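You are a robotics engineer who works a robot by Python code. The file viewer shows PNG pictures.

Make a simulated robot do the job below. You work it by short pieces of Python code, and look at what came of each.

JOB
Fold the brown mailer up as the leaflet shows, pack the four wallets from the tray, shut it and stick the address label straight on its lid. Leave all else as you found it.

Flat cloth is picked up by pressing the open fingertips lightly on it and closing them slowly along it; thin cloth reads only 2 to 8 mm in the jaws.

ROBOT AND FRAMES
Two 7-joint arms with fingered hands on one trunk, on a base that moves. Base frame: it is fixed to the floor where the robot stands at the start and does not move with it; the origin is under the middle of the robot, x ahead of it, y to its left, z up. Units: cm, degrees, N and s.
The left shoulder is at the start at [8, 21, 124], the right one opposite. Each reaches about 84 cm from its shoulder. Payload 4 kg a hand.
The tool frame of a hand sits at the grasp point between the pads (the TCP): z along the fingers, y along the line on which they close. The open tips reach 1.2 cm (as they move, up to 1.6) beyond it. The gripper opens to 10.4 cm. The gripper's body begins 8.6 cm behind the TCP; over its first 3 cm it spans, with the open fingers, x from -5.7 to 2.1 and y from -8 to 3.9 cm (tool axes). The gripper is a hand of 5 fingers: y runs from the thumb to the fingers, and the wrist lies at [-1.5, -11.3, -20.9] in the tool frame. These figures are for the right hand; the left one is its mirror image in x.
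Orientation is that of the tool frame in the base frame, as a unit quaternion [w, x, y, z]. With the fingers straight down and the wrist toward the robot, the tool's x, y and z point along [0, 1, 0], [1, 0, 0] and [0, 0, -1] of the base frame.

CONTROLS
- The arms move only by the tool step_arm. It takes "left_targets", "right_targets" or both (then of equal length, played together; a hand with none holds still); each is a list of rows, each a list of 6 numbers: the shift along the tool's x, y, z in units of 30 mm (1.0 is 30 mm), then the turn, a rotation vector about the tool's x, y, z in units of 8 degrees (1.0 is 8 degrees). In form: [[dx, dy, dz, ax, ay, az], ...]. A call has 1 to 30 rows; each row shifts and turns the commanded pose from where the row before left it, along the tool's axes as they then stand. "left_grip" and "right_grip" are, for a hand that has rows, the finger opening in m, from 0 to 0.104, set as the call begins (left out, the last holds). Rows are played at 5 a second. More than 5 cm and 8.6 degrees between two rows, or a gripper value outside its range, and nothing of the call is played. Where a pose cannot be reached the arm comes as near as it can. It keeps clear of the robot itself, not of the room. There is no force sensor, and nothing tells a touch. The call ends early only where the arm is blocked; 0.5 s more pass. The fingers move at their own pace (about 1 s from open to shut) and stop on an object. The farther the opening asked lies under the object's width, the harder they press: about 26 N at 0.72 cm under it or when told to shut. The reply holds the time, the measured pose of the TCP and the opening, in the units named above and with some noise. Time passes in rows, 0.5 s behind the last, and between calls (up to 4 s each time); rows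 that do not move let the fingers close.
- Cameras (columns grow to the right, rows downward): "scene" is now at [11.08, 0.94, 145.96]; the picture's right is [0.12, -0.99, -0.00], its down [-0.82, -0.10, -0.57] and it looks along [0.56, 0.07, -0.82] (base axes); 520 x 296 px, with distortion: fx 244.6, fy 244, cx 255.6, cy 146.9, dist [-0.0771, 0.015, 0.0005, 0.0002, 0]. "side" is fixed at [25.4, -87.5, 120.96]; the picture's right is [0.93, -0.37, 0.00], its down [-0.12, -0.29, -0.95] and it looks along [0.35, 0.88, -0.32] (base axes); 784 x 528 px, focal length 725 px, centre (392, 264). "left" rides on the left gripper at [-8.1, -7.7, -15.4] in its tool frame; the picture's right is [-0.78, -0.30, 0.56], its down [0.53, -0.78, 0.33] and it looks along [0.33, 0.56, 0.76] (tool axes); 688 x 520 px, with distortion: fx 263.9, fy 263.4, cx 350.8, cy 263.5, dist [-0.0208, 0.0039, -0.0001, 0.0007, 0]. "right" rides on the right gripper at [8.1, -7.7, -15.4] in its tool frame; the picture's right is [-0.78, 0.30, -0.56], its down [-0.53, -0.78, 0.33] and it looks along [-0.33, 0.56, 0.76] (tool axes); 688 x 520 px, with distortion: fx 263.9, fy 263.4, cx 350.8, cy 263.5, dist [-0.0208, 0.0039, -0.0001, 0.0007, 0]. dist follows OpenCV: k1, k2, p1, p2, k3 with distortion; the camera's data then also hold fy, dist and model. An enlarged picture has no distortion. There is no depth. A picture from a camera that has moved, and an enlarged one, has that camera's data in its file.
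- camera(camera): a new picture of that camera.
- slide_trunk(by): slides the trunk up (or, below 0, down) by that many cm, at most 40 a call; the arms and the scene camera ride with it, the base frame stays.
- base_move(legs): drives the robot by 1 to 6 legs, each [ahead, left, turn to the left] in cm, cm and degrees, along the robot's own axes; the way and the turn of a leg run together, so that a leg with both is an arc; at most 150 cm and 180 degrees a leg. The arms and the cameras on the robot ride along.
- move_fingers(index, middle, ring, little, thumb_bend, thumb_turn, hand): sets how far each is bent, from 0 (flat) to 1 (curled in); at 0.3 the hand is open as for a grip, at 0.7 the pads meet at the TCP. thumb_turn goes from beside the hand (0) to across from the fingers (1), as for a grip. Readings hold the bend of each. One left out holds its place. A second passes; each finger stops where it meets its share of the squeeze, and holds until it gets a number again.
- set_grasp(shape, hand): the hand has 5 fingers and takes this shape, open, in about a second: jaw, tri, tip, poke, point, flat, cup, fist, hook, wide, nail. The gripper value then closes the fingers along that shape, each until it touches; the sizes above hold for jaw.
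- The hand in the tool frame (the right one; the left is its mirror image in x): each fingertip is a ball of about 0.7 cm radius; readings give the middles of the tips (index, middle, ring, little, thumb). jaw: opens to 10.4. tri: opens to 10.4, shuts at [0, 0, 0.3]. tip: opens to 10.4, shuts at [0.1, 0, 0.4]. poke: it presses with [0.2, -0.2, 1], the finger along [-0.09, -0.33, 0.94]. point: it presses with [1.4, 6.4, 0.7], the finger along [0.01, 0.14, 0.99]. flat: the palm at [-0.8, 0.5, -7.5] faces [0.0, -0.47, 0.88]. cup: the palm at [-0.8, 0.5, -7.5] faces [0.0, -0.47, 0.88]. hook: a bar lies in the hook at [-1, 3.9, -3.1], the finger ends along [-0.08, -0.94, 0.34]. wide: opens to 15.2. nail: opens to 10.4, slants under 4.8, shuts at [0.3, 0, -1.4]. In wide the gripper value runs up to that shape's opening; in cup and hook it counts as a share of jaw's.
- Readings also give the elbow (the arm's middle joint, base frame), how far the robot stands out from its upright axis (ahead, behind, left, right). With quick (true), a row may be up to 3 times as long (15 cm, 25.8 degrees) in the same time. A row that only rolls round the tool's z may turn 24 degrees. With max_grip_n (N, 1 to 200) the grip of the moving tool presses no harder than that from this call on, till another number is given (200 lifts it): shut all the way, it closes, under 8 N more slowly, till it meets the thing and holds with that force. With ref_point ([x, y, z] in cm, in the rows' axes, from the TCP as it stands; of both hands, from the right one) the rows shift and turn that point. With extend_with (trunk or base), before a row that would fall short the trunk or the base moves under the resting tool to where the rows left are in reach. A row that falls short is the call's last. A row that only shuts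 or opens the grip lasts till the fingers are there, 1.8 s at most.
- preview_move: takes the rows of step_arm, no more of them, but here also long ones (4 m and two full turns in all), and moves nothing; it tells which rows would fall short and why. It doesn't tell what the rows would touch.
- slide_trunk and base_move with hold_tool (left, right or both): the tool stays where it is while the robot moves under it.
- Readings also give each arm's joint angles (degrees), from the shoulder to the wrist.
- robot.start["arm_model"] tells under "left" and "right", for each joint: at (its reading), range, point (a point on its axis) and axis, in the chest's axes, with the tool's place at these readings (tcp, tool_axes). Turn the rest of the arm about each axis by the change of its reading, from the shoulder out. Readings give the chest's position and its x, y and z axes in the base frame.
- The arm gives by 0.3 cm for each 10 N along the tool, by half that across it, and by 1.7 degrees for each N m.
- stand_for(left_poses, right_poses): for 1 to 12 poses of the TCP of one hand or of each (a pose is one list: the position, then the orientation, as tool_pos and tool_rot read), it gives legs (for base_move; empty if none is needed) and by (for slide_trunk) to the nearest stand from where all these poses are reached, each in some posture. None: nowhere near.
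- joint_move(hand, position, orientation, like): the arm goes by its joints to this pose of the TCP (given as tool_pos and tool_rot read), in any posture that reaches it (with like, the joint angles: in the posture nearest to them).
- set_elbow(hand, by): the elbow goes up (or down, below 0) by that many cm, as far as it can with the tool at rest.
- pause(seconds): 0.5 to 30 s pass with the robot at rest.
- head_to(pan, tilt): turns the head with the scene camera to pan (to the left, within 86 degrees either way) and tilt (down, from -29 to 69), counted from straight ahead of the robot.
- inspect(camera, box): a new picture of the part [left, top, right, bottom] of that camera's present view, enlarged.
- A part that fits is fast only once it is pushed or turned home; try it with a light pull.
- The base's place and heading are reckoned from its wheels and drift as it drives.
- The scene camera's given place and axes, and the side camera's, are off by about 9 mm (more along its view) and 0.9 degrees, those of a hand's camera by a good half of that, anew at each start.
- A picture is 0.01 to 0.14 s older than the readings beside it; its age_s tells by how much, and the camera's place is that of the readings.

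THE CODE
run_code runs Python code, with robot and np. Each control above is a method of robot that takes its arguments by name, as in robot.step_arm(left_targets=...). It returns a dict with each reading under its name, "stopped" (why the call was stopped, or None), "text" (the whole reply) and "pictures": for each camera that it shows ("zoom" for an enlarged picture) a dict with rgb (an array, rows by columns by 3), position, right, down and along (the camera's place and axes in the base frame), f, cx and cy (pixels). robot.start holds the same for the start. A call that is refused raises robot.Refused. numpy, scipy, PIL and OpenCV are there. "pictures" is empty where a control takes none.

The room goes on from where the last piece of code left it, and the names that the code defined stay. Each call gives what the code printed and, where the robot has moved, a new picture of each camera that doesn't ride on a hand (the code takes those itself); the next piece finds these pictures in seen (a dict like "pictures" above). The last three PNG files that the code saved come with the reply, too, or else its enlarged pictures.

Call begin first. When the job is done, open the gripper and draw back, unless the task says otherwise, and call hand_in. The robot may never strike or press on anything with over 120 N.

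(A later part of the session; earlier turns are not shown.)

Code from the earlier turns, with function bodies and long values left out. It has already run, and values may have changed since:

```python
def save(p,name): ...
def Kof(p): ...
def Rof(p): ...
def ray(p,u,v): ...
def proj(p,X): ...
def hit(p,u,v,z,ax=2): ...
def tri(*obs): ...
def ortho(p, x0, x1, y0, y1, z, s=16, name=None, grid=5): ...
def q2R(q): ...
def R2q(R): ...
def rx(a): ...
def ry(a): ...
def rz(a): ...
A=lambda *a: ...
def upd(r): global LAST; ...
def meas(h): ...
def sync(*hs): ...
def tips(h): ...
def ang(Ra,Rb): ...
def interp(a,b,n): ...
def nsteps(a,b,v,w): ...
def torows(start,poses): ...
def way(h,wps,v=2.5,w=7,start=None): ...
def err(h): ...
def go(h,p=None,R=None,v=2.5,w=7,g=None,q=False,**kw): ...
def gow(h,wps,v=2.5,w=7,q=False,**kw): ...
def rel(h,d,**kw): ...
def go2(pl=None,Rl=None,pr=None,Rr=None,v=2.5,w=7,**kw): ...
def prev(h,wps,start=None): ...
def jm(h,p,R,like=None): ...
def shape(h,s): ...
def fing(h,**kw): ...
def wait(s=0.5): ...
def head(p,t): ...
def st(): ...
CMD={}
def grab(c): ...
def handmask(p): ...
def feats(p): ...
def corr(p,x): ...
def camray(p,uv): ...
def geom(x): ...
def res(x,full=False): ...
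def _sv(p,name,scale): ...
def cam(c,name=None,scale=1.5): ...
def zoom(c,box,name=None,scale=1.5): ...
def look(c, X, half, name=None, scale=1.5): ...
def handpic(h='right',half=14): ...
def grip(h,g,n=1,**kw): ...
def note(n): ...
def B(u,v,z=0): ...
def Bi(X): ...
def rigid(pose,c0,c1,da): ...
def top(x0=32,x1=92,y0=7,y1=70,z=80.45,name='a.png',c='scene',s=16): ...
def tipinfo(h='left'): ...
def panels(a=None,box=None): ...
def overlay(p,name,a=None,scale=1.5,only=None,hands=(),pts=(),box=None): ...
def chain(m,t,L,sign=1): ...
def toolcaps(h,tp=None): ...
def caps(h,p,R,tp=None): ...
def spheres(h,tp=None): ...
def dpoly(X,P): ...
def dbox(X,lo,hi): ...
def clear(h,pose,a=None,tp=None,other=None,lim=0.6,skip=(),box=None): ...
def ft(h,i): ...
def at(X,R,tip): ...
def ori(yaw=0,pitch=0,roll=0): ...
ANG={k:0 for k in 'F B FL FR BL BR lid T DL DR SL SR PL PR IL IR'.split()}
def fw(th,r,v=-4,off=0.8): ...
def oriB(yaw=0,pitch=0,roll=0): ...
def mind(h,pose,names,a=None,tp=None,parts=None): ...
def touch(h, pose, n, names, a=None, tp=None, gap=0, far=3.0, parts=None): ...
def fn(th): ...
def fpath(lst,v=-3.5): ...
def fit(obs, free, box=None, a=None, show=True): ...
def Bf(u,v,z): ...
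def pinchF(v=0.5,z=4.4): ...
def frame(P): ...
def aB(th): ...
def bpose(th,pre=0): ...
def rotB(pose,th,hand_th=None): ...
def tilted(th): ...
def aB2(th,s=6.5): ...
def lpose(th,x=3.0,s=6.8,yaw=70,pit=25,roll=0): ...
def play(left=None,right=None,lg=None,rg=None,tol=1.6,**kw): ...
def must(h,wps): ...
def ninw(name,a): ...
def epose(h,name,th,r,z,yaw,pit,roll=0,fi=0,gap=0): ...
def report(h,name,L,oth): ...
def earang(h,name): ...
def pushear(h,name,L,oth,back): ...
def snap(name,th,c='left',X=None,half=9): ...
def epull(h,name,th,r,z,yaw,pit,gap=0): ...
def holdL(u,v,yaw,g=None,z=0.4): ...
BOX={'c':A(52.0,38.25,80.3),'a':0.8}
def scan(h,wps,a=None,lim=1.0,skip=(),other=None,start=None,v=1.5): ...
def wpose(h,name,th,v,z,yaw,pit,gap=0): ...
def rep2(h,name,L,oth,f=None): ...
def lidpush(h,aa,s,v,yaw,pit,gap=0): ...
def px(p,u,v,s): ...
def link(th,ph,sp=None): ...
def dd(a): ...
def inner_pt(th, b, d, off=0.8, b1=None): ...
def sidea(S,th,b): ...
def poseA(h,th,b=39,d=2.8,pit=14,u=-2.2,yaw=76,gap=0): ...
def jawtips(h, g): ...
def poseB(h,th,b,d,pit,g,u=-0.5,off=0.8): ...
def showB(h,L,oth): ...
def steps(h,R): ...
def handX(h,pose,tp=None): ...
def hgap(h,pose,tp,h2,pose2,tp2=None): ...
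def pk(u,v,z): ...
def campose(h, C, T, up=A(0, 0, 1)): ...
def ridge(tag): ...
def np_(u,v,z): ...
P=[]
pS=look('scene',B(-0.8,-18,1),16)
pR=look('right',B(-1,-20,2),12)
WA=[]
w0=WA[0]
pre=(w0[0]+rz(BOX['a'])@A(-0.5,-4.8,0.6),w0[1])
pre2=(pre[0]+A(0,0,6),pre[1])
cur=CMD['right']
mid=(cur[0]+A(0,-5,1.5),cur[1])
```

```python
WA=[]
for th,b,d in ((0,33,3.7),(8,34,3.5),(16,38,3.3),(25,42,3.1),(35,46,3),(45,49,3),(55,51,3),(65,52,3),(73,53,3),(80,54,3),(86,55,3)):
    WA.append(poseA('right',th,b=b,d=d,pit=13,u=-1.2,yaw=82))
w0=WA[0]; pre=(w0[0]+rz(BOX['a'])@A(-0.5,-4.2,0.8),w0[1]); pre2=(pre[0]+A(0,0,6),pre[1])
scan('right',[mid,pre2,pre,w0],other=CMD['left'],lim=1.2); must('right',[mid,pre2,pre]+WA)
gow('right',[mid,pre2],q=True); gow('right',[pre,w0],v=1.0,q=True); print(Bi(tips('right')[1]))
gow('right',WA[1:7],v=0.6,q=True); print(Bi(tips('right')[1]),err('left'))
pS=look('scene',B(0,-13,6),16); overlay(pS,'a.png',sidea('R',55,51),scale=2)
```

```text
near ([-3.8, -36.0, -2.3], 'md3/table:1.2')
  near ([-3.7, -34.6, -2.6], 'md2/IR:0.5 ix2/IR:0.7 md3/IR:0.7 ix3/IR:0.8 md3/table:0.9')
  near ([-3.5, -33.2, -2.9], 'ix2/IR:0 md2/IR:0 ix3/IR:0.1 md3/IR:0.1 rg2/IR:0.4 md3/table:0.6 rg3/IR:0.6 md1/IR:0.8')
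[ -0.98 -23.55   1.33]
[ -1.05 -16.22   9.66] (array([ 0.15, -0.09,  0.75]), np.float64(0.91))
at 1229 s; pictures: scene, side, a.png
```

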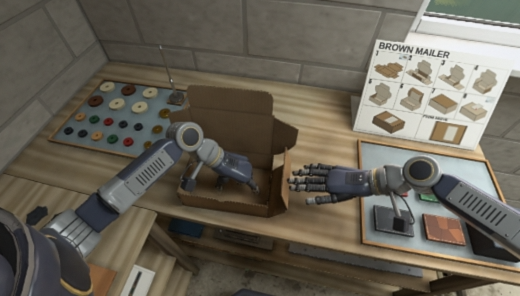

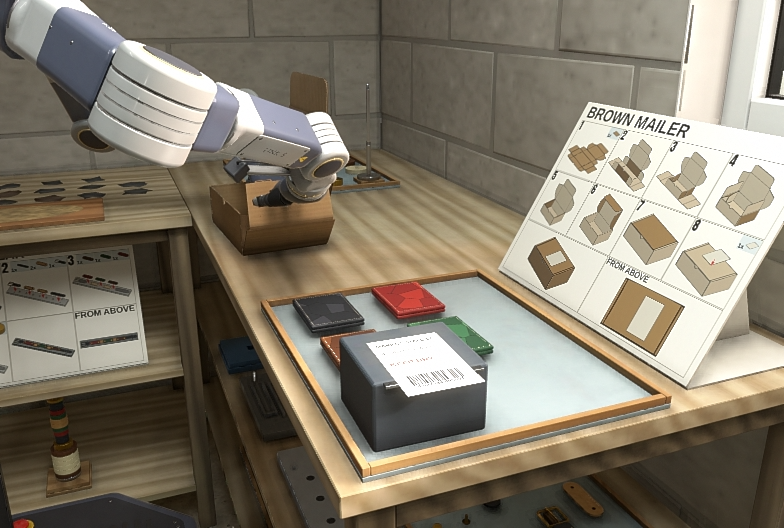

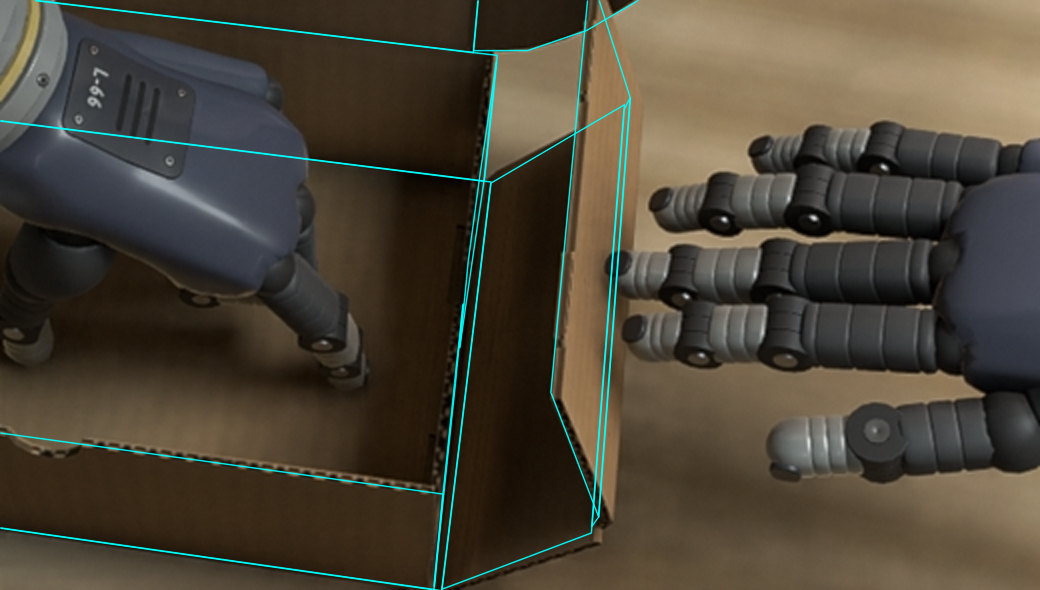

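```python
gow('right',WA[7:],v=0.6,q=True); print(Bi(tips('right')[1]),err('left'))
pS=look('scene',B(0,-11,6),16); overlay(pS,'a.png',sidea('R',86,55),scale=2)
Wb=[poseA('right',th,b=b,d=3,pit=13,u=-1.2,yaw=82,gap=g) for th,b,g in ((78,52,0),(68,48,0),(58,44,0),(52,42,0.5),(50,42,1.2))]
gow('right',Wb,v=0.8,q=True); rel('right',[0,-5,3],q=True)
ANG.update(sidea('R',58,40))
rel('left',[0,0,1.8],v=1,q=True); grip('left',8,3); wait(0.5)
wl=(B(-1.0,3.3,0.15),oriB(-88)); print(clear('left',(wl[0]+A(0,0,0.9),wl[1]),sidea('R',90,110),lim=2.5,skip=['base','table']))
gow('left',[(wl[0]+A(0,0,1.7),wl[1])],q=True); gow('left',[wl],v=0.4)
shape('right','jaw'); grip('right',5.6,5); print(LAST['right_fingertips'])
pS=look('scene',B(0,-6,4),22); overlay(pS,'b.png',scale=2.4)
pL=look('left',B(0,-11,5),13); overlay(pL,'c.png',scale=1.4)
```

```text
[ -1.11 -10.26  11.04] (array([ 0.15, -0.07,  0.74]), np.float64(0.95))
ix3/table:-0.1 th1/IL:1.6 th1/PL:1.7 th1/FL:2 th2/IL:2.2 th2/PL:2.2 ix1/IR:2.4 th1/SL:2.4 ix2/IR:2.5
left at [51.11 48.49 81.41] err [0.01 0.1  0.96] 0.29
[[0.64, 3.55, 0.47], [-1.12, 3.53, 0.38], [-2.73, 3.67, 0.04], [-4.26, 3.65, -1.13], [0.04, -3.53, 0.24]]
at 1249 s; pictures: scene, side, a.png, b.png, c.png
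```

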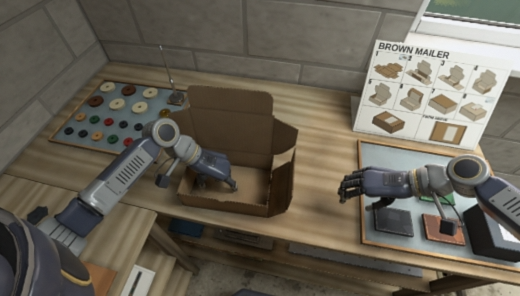

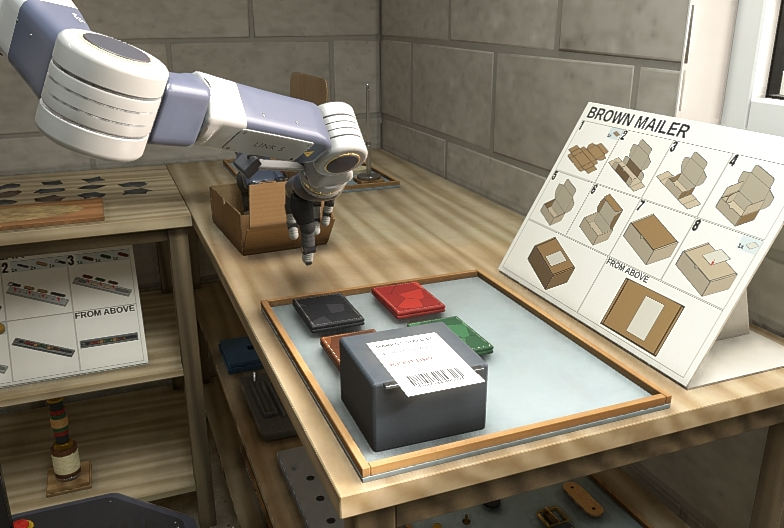

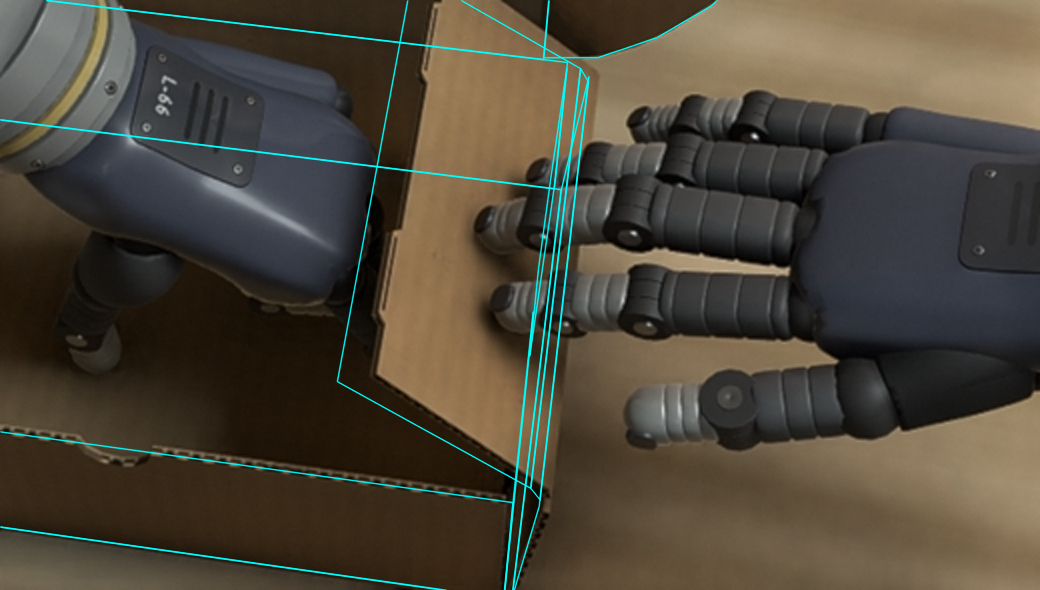

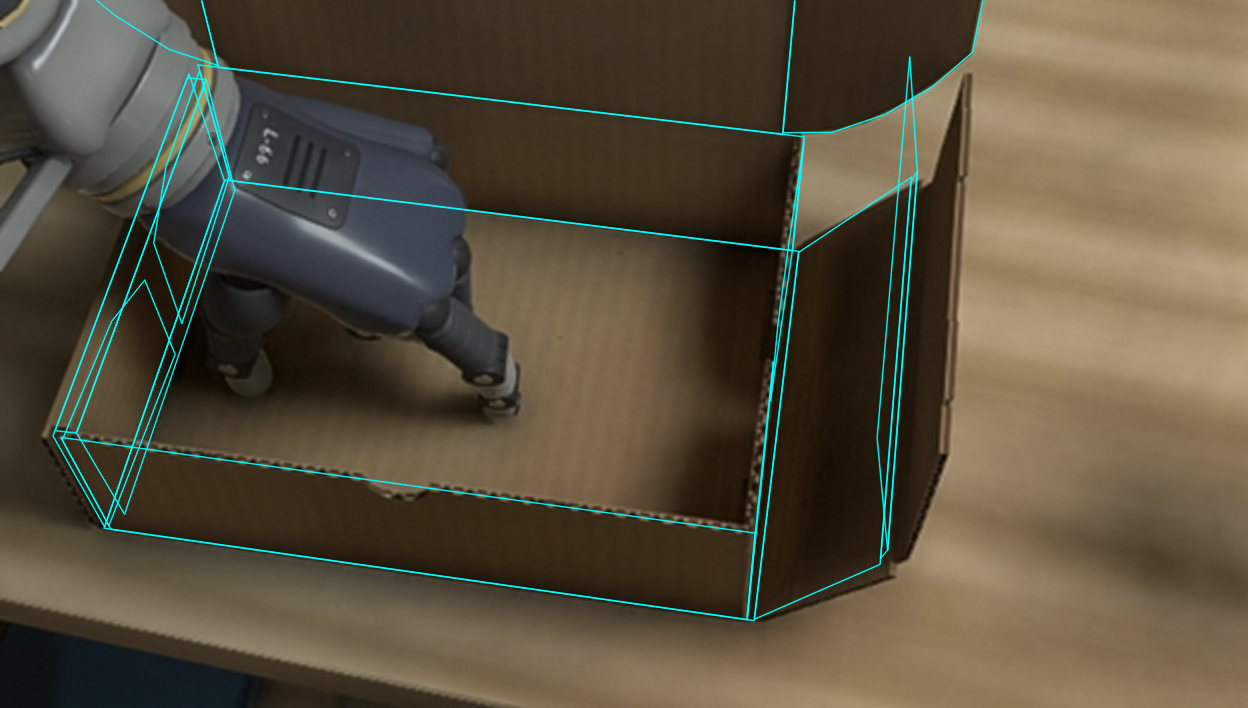

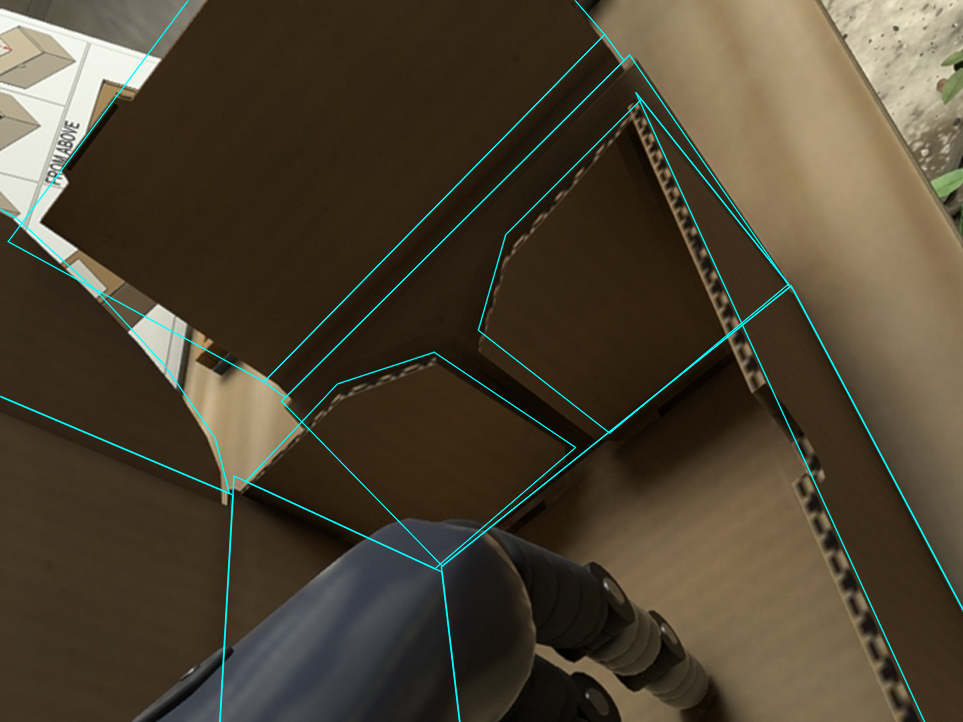

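```python
BOX['c']=B(0,0.1,0); ANG.update(sidea('R',54,33))
L1=[(54,33,5.0,34,5.6),(66,38,5.0,37,5.6),(78,44,5.0,40,5.6),(87,50,5.1,41,5.6),(90,58,5.2,39,5.6),(90,68,5.3,33,5.6),(90,80,5.3,25,5.6),(90,90,5.3,19,5.6),(90,100,5.35,13,5.6)]
R1=showB('right',L1,'left')
w0=R1[0][0]; pre=(w0[0]+A(0,-2.5,0.3),w0[1]); w0=(w0[0]+A(0,-0.6,0),w0[1])
scan('right',[pre,w0],other=CMD['left'])
must('right',[pre]+[w for w,g in R1]+[poseB('right',90,180,5.35,-7,0.85)])
gow('right',[pre],q=True); gow('right',[w0],v=1,q=True)
gow('right',[w for w,g in R1[1:6]],v=0.6,w=3,q=True); print(np.round([Bi(x) for x in tips('right')],2)[[1,4]],LAST['right_elbow'])
pS=look('scene',B(-0.8,-10,6),14); overlay(pS,'a.png',sidea('R',90,68),scale=2)
gow('right',[w for w,g in R1[6:8]],v=0.5,w=3,q=True); print(np.round([Bi(x) for x in tips('right')],2)[[1,4]],err('right'))
pS=look('scene',B(-0.8,-10,6),14); overlay(pS,'b.png',sidea('R',90,90),scale=2)
pR=look('right',B(-4,-10,6),8); overlay(pR,'c.png',sidea('R',90,90),scale=1.5)
```

```text
(54, 33, 5.0, 34, 5.6) thumb o,z 11.5 7.72 finger 5.57 11.62 | md2/IR:-0.5 md3/IR:-0.4 ix3/IR:0 rg2/IR:0.1 rg3/IR:0.1 ix2/IR:0.2
(66, 38, 5.0, 37, 5.6) thumb o,z 8.3 8.31 finger 2.58 12.52 | ix3/IR:0 md3/IR:0 md2/IR:0.2 rg3/IR:0.2
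(78, 44, 5.0, 40, 5.6) thumb o,z 4.9 8.09 finger -0.59 12.59 | md3/IR:0 ix3/IR:0.1 rg3/IR:0.4
(87, 50, 5.1, 41, 5.6) thumb o,z 2.33 7.5 finger -3.09 12.1 | md3/IR:0 ix3/IR:0.1 rg3/IR:0.4
(90, 58, 5.2, 39, 5.6) thumb o,z 1.22 7.03 finger -4.35 11.44 | md3/IR:0 ix3/IR:0.1 rg3/IR:0.4 th3/PR:0.4 th3/SR:0.4
(90, 68, 5.3, 33, 5.6) thumb o,z 0.96 6.9 finger -5.03 10.7 | md3/IR:0 ix3/IR:0.1 th3/SR:0.1 th3/PR:0.2 rg3/IR:0.4
(90, 80, 5.3, 25, 5.6) thumb o,z 0.91 6.7 finger -5.56 9.63 | md3/IR:0 ix3/IR:0.1 th3/SR:0.1 th3/PR:0.3 rg3/IR:0.4
(90, 90, 5.3, 19, 5.6) thumb o,z 0.91 6.44 finger -5.83 8.68 | md3/IR:0 ix3/IR:0.1 th3/SR:0.1 rg3/IR:0.4 th3/PR:0.4 md2/other palm:3.4
(90, 100, 5.35, 13, 5.6) thumb o,z 0.95 6.17 finger -5.98 7.69 | ix3/IR:0 md3/IR:0 th3/SR:0.1 rg3/IR:0.4 md2/other palm:2.9
  near ([-0.5, -21.1, 10.0], 'md2/IR:0.1 md3/IR:0.2 ix3/IR:0.5 rg2/IR:0.7 rg3/IR:0.7 ix2/IR:0.8')
[[  0.77  -6.79  10.86]
 [ -0.38 -12.77   7.1 ]] [35.71, -7.82, 106.13]
[[  0.78  -5.79   8.92]
 [ -0.39 -12.61   6.64]] (array([0.15, 0.09, 0.13]), np.float64(0.38))
at 1258 s; pictures: scene, side, a.png, b.png, c.png
```

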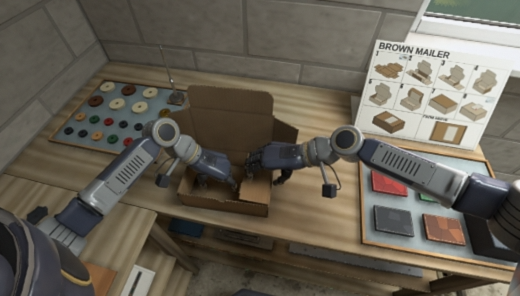

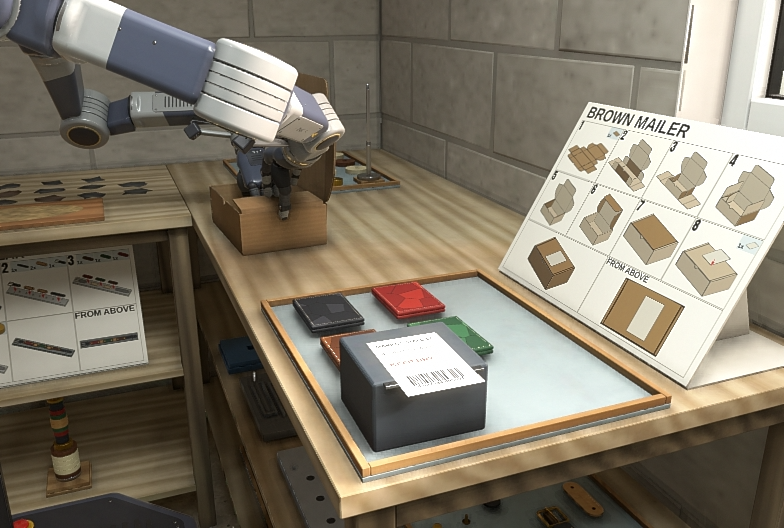

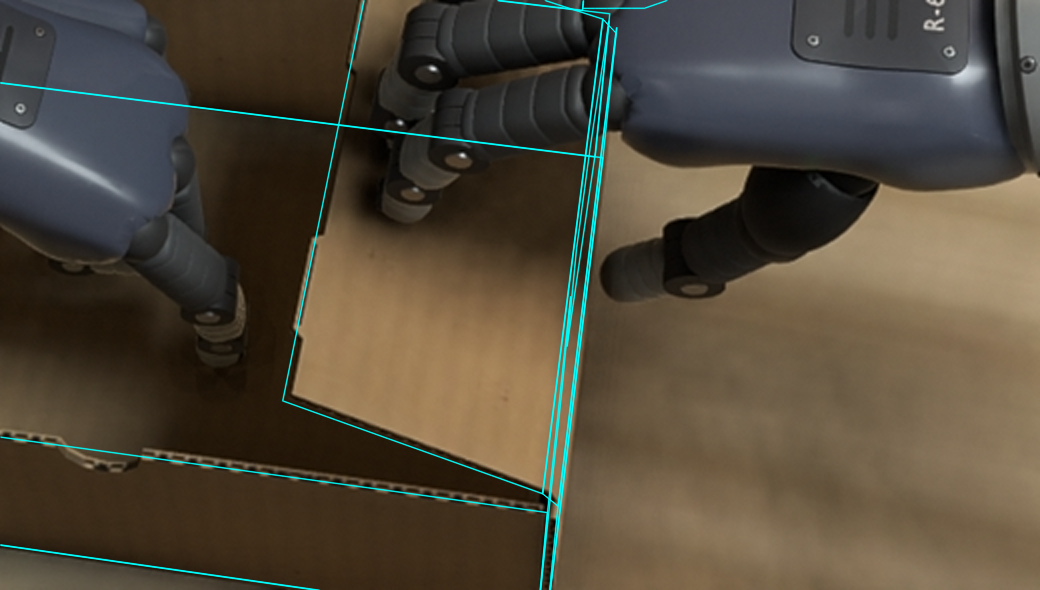

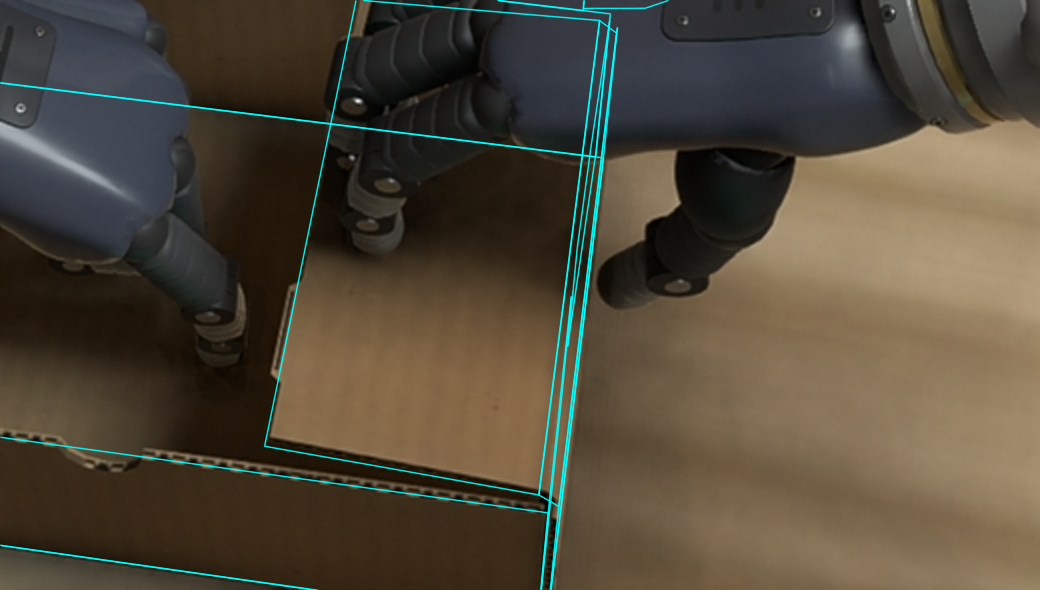

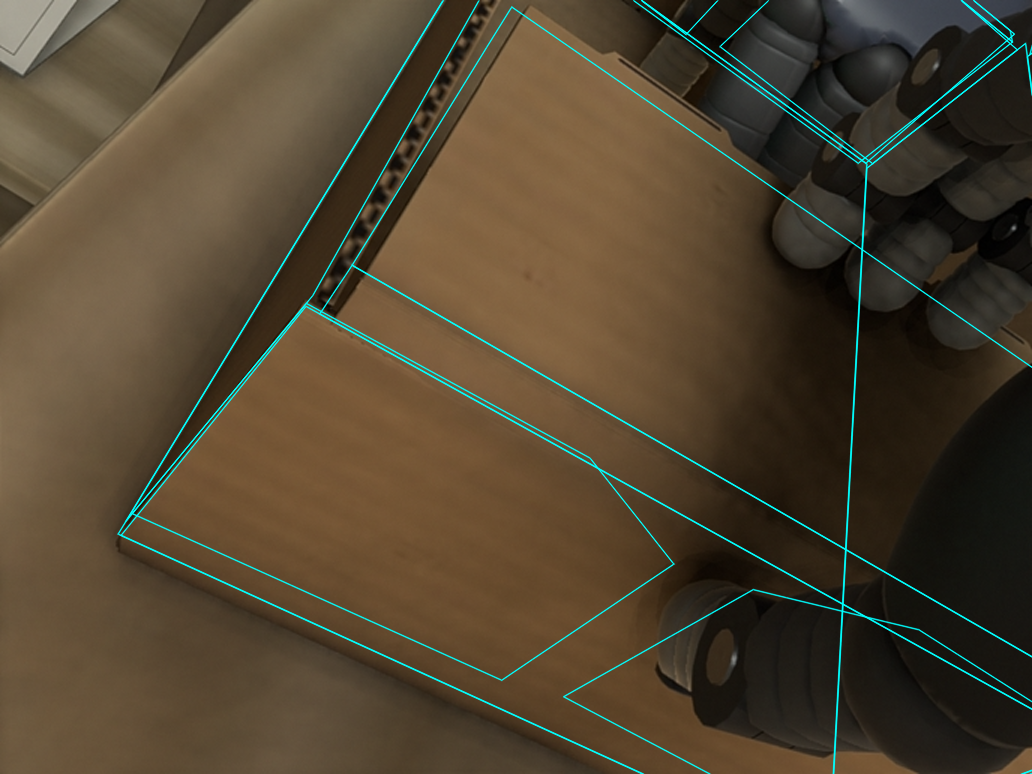

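```python
gow('right',[poseB('right',90,100,5.2,13,5.6)],v=0.5,w=3,q=True)
R2=[(poseB('right',90,b,d,p,g),g) for b,d,p,g in ((112,5.2,6,5.2),(124,5.2,0,4.85),(133,5.2,-4,4.45),(141,5.2,-5,4.05),(148,5.25,-5,3.65),(154,5.25,-4,3.25),(160,5.25,-3,2.8),(166,5.25,-1,2.3))]
steps('right',R2)
pL=look('left',B(-2.5,-10,1),5,'a.png',1.4)
pR=look('right',B(-6.5,-11.3,7.3),3,'b.png',1.2)
```

```text
5.2 5.3 [ 0.65 -6.02  6.66] [ -0.52 -12.85   6.02] [0.03 0.04 0.04]
4.85 4.44 [ 0.85 -6.65  5.76] [ -0.29 -12.42   5.76] [ 0.26 -0.09  0.18]
4.45 4.29 [ 0.79 -6.77  4.95] [ -0.31 -12.41   5.3 ] [ 0.19 -0.04  0.15]
4.05 3.86 [ 0.65 -7.09  4.3 ] [ -0.49 -12.42   4.85] [0.06 0.   0.21]
3.65 3.36 [ 0.69 -7.48  3.93] [ -0.44 -12.33   4.42] [0.06 0.12 0.35]
3.25 3.16 [ 0.6  -8.23  3.44] [ -0.55 -12.33   3.8 ] [-0.01 -0.13  0.2 ]
2.8 2.79 [ 0.59 -8.62  3.24] [ -0.46 -12.41   3.51] [ 0.03 -0.09  0.31]
2.3 2.45 [ 0.74 -9.28  3.03] [ -0.37 -12.31   3.24] [ 0.13 -0.18  0.36]
at 1266 s; pictures: scene, side, a.png, b.png
```

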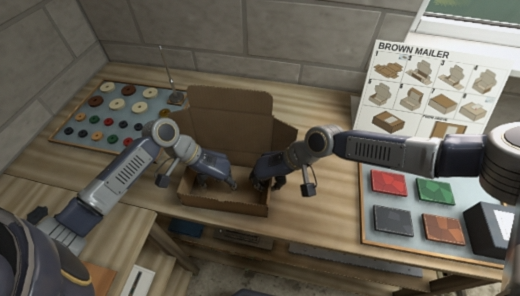

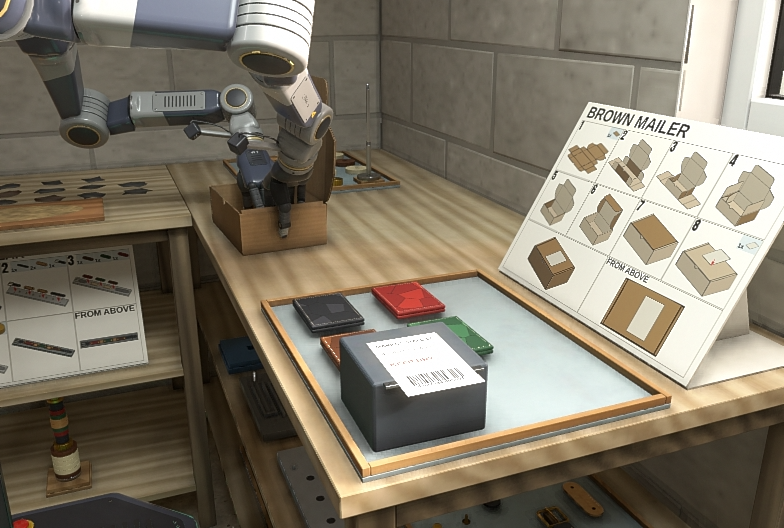

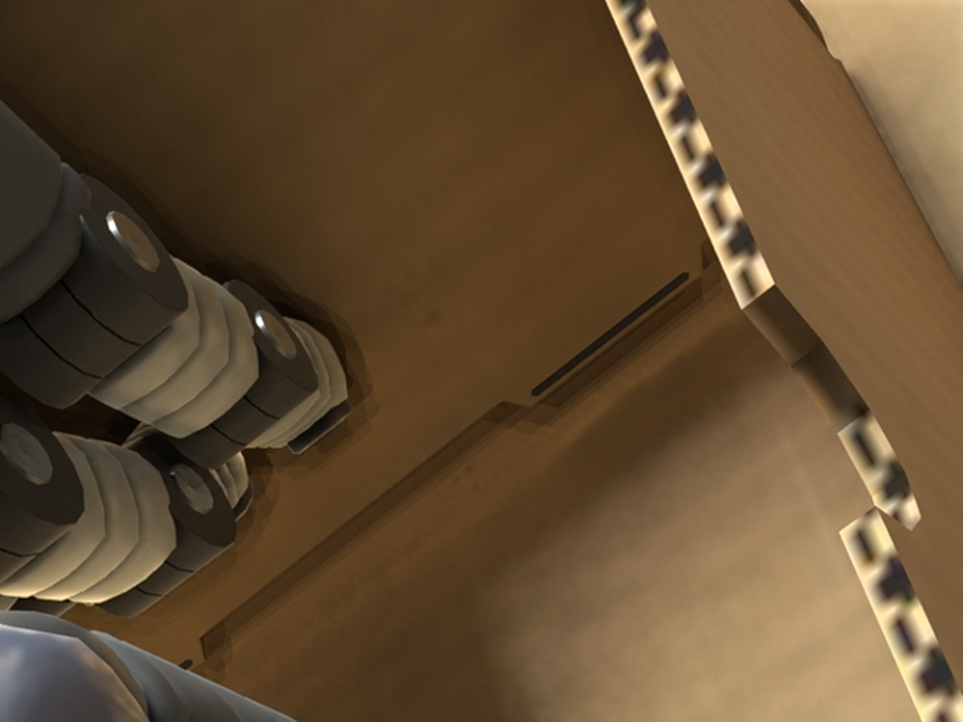

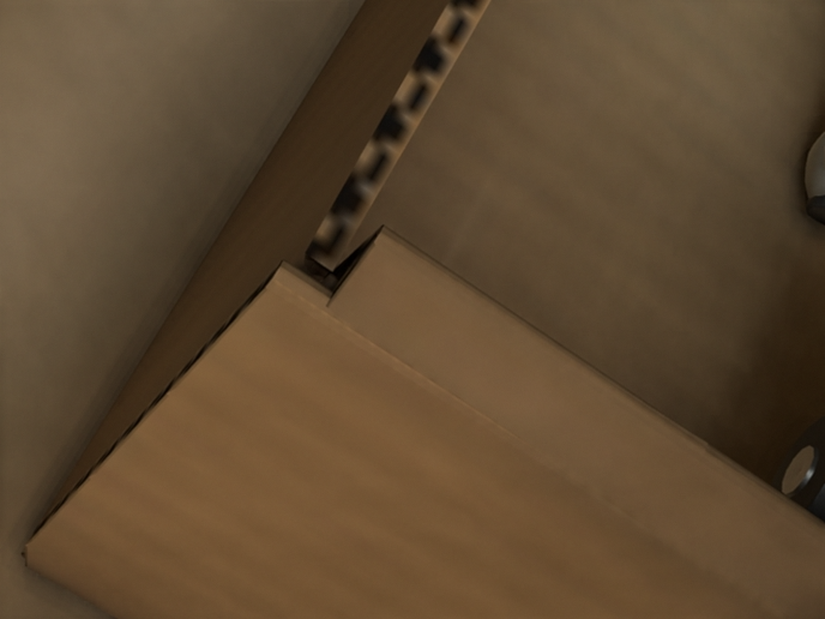

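```python
wq=(B(1.0,-10.75,2.6),oriB(90,5)); print(clear('right',wq,sidea('R',90,168),tp=jawtips('right',2.2),lim=1.0,skip=['IR','SR','PR','FR','BR']))
gow('right',[wq],v=0.3,w=2,q=True)
steps('right',[((B(1.0,-11.05,2.45),oriB(90,7)),1.7),((B(1.0,-11.3,2.3),oriB(90,8)),1.2)])
grip('right',0.7,3); print(LAST['right_grip_width'],np.round([Bi(x) for x in tips('right')],2),err('right'))
pL=look('left',B(-3.5,-11,0.5),3.5,'a.png',1.4)
pR=look('right',B(-6.5,-11.3,7.3),3,'b.png',1.2)
```

```text
1.7 2.07 [ 2.16 -9.51  2.37] [  0.9  -12.32   2.15] [ 0.05 -0.18 -0.04]
1.2 1.55 [ 2.04 -9.75  2.35] [  1.03 -12.34   2.21] [ 0.03 -0.05  0.16]
1.44 [[  0.56 -10.02   2.4 ]
 [  2.09  -9.86   2.33]
 [  3.87  -9.91   2.65]
 [  5.23 -10.11   3.83]
 [  1.05 -12.25   2.22]] (array([ 0.01, -0.06,  0.15]), np.float64(0.5))
at 1270 s; pictures: scene, side, a.png, b.png
```

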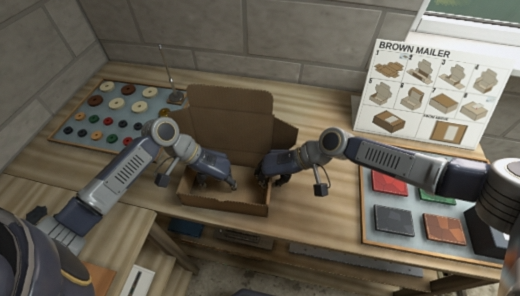

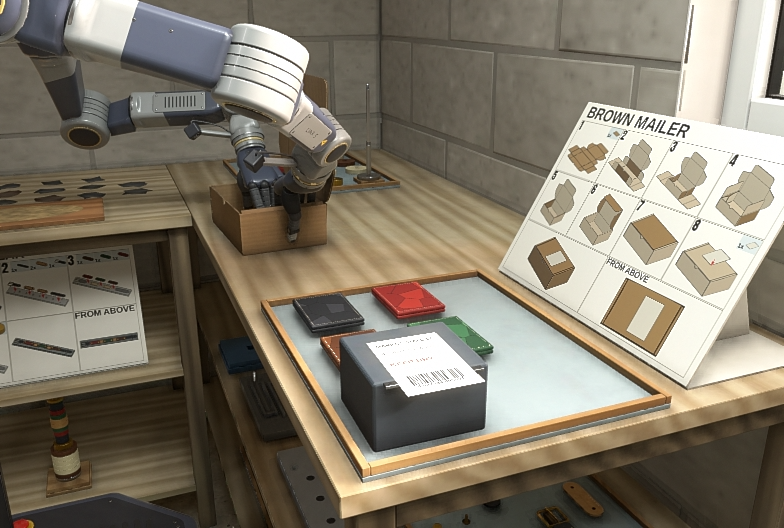

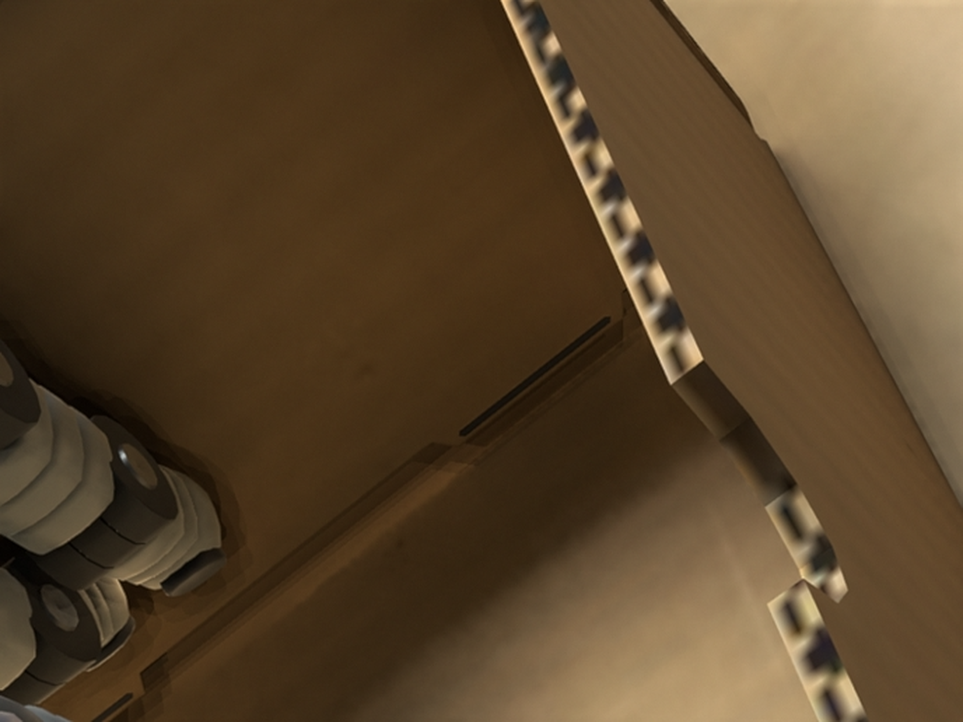

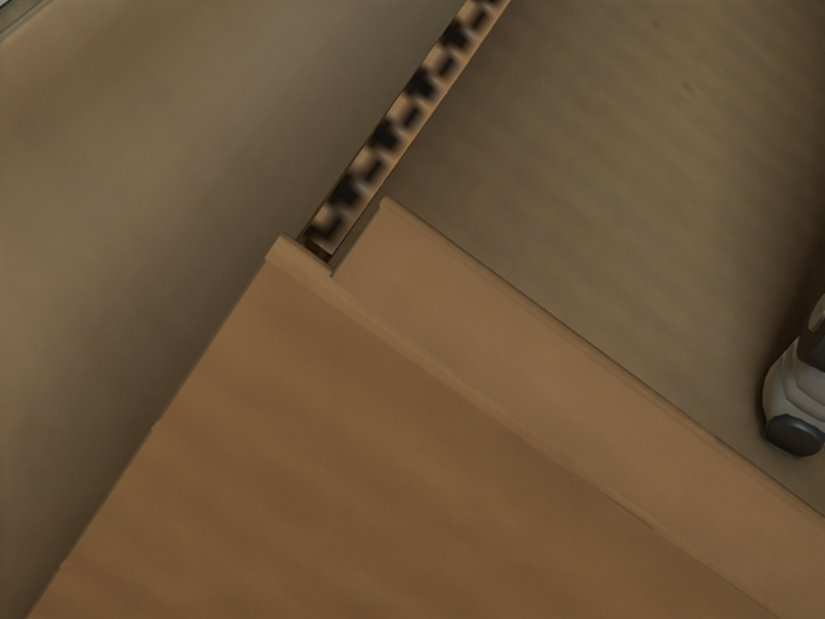

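```python
w=CMD['right']
play(right=way('right',[(B(1.0,-11.5,2.0),w[1])],v=0.15),rg=0.0); print(LAST['right_grip_width'],np.round([Bi(x) for x in tips('right')],2),err('right'))
pL=look('left',B(-3.5,-11,0.5),3.5,'a.png',1.4)
```

```text
1.41 [[  0.67 -10.01   2.29]
 [  2.2   -9.86   2.22]
 [  3.86 -10.     2.57]
 [  5.33 -10.1    3.73]
 [  1.15 -12.14   2.13]] (array([0.1 , 0.15, 0.34]), np.float64(0.57))
at 1271 s; pictures: scene, side, a.png
```

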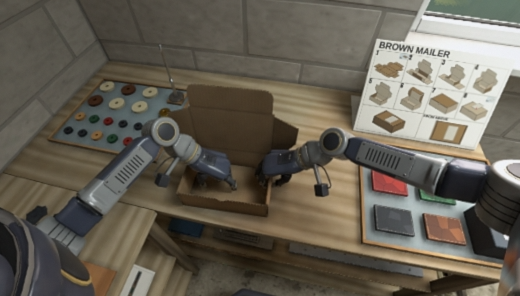

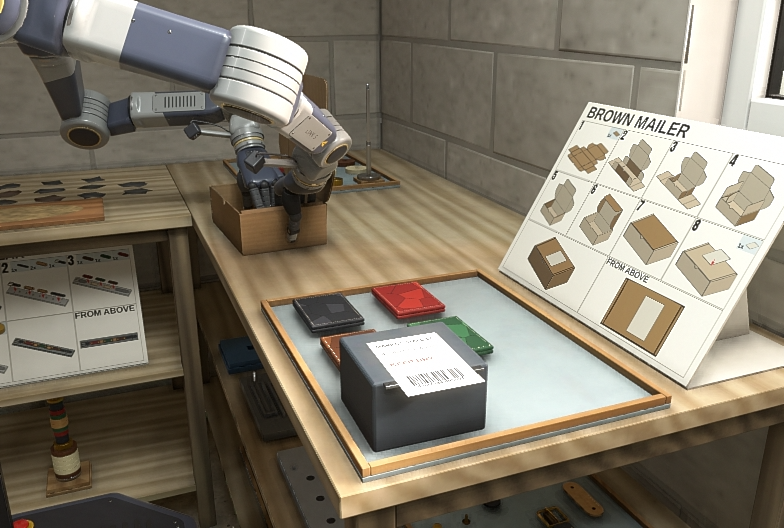

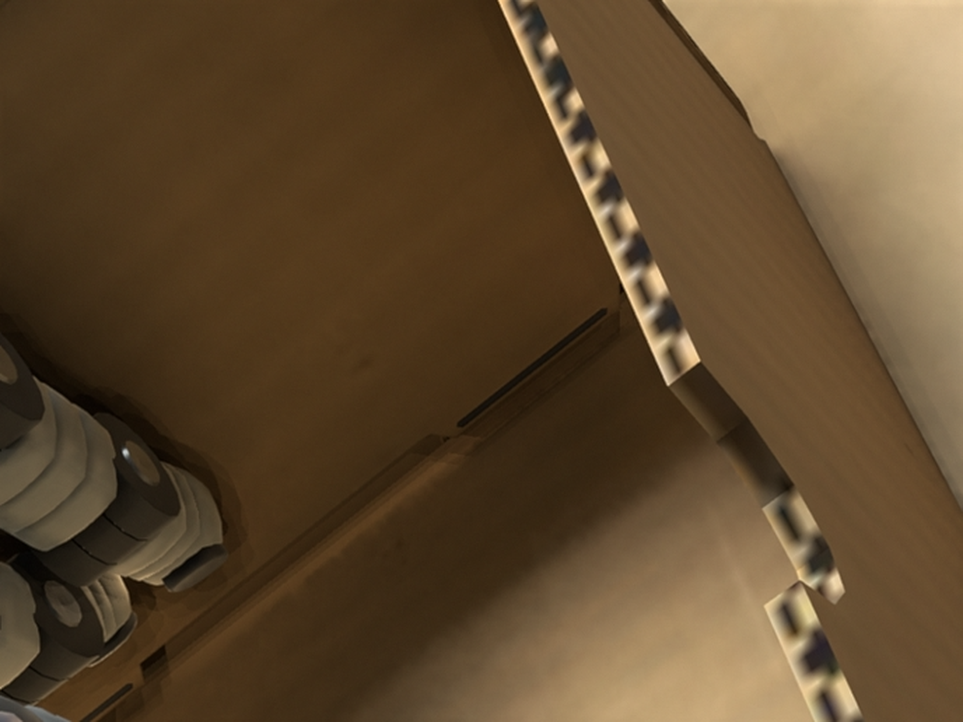

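```python
play(right=way('right',[(B(1.0,-11.85,1.75),w[1])],v=0.12)); print(LAST['right_grip_width'],np.round([Bi(x) for x in tips('right')],2),err('right'))
pL=look('left',B(-3.5,-11,0.5),3.5,'a.png',1.2)
grip('right',1.7,2); gow('right',[(B(1.0,-11.45,2.2),w[1])],v=0.2,q=True); grip('right',0.3,3); print(LAST['right_grip_width'],np.round([Bi(x) for x in tips('right')],2),err('right'))
pL=look('left',B(-3.5,-11,0.5),3.5,'b.png',1.2)
```

```text
1.45 [[  0.63 -10.48   2.04]
 [  2.23 -10.31   2.1 ]
 [  3.79 -10.28   2.29]
 [  5.46 -10.44   3.56]
 [  1.07 -12.31   1.99]] (array([0.11, 0.2 , 0.38]), np.float64(0.47))
1.07 [[  0.56 -10.45   2.05]
 [  2.28 -10.33   2.08]
 [  3.9  -10.4    2.4 ]
 [  5.42 -10.48   3.5 ]
 [  1.17 -12.23   2.03]] (array([ 0.18, -0.13, -0.01]), np.float64(0.36))
at 1275 s; pictures: scene, side, a.png, b.png
```

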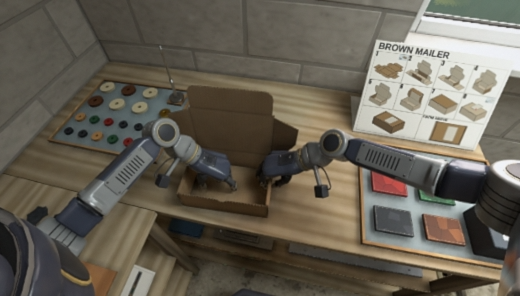

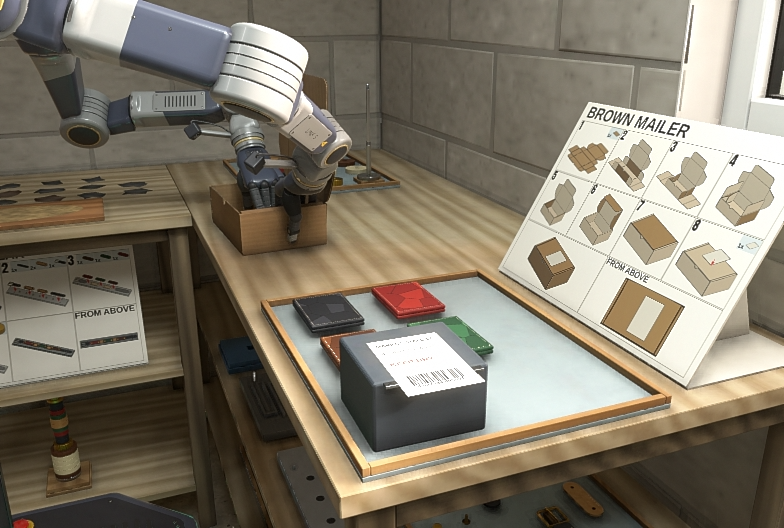

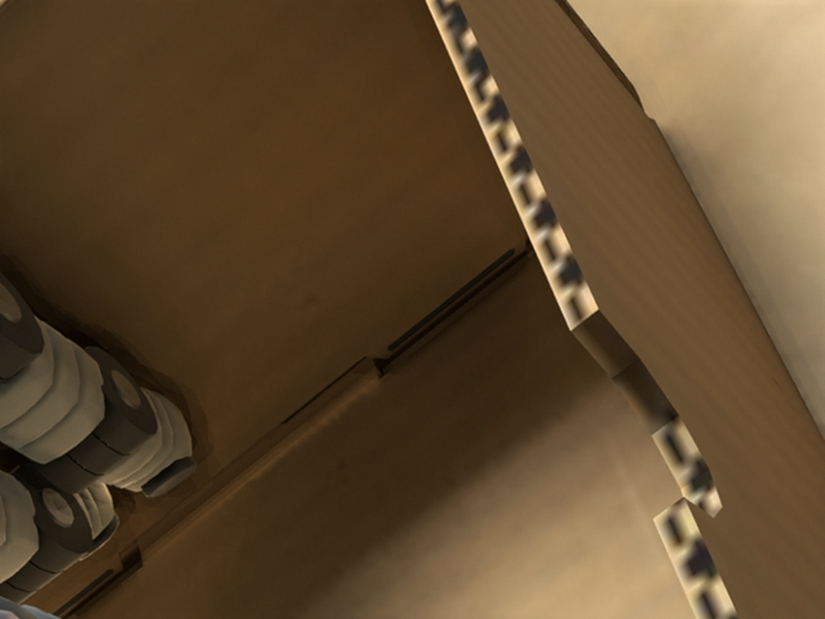

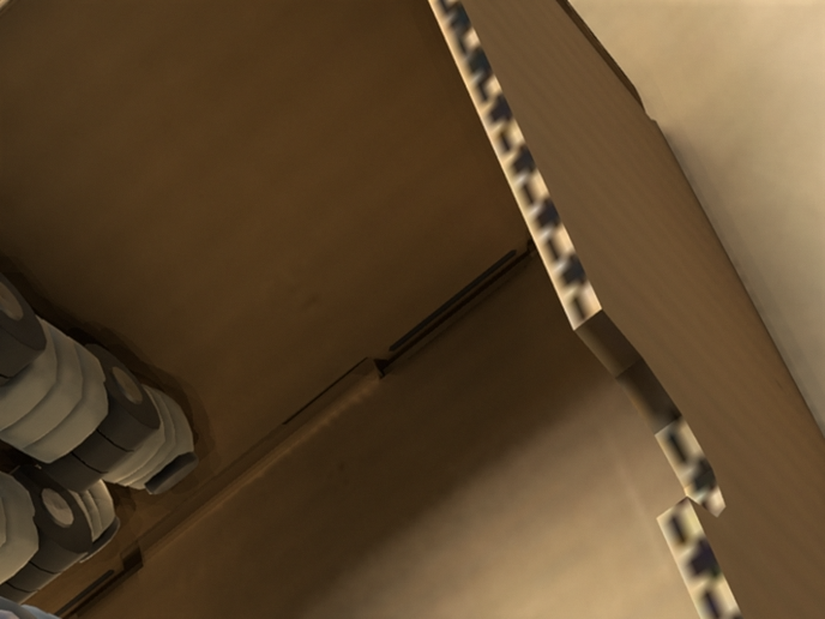

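```python
ANG.update(SR=90,PR=62,IR=119)
rel('left',[0,0,2.5],v=0.6,q=True); rel('left',[0,0,9],q=True)
shape('left','poke'); wait(1.5); print(LAST['left_fingertips'][0],LAST['right_grip_width'])
pS=look('scene',B(0,-2,3),22); overlay(pS,'a.png',scale=2.6)
pR=look('right',B(-5,-9,5),8); overlay(pR,'b.png',scale=1.6)
pL=look('left',B(-3,-8,4),12); overlay(pL,'c.png',scale=1.6)
```

```text
[-0.27, -0.07, 0.28] 1.01
at 1281 s; pictures: scene, side, a.png, b.png, c.png
```

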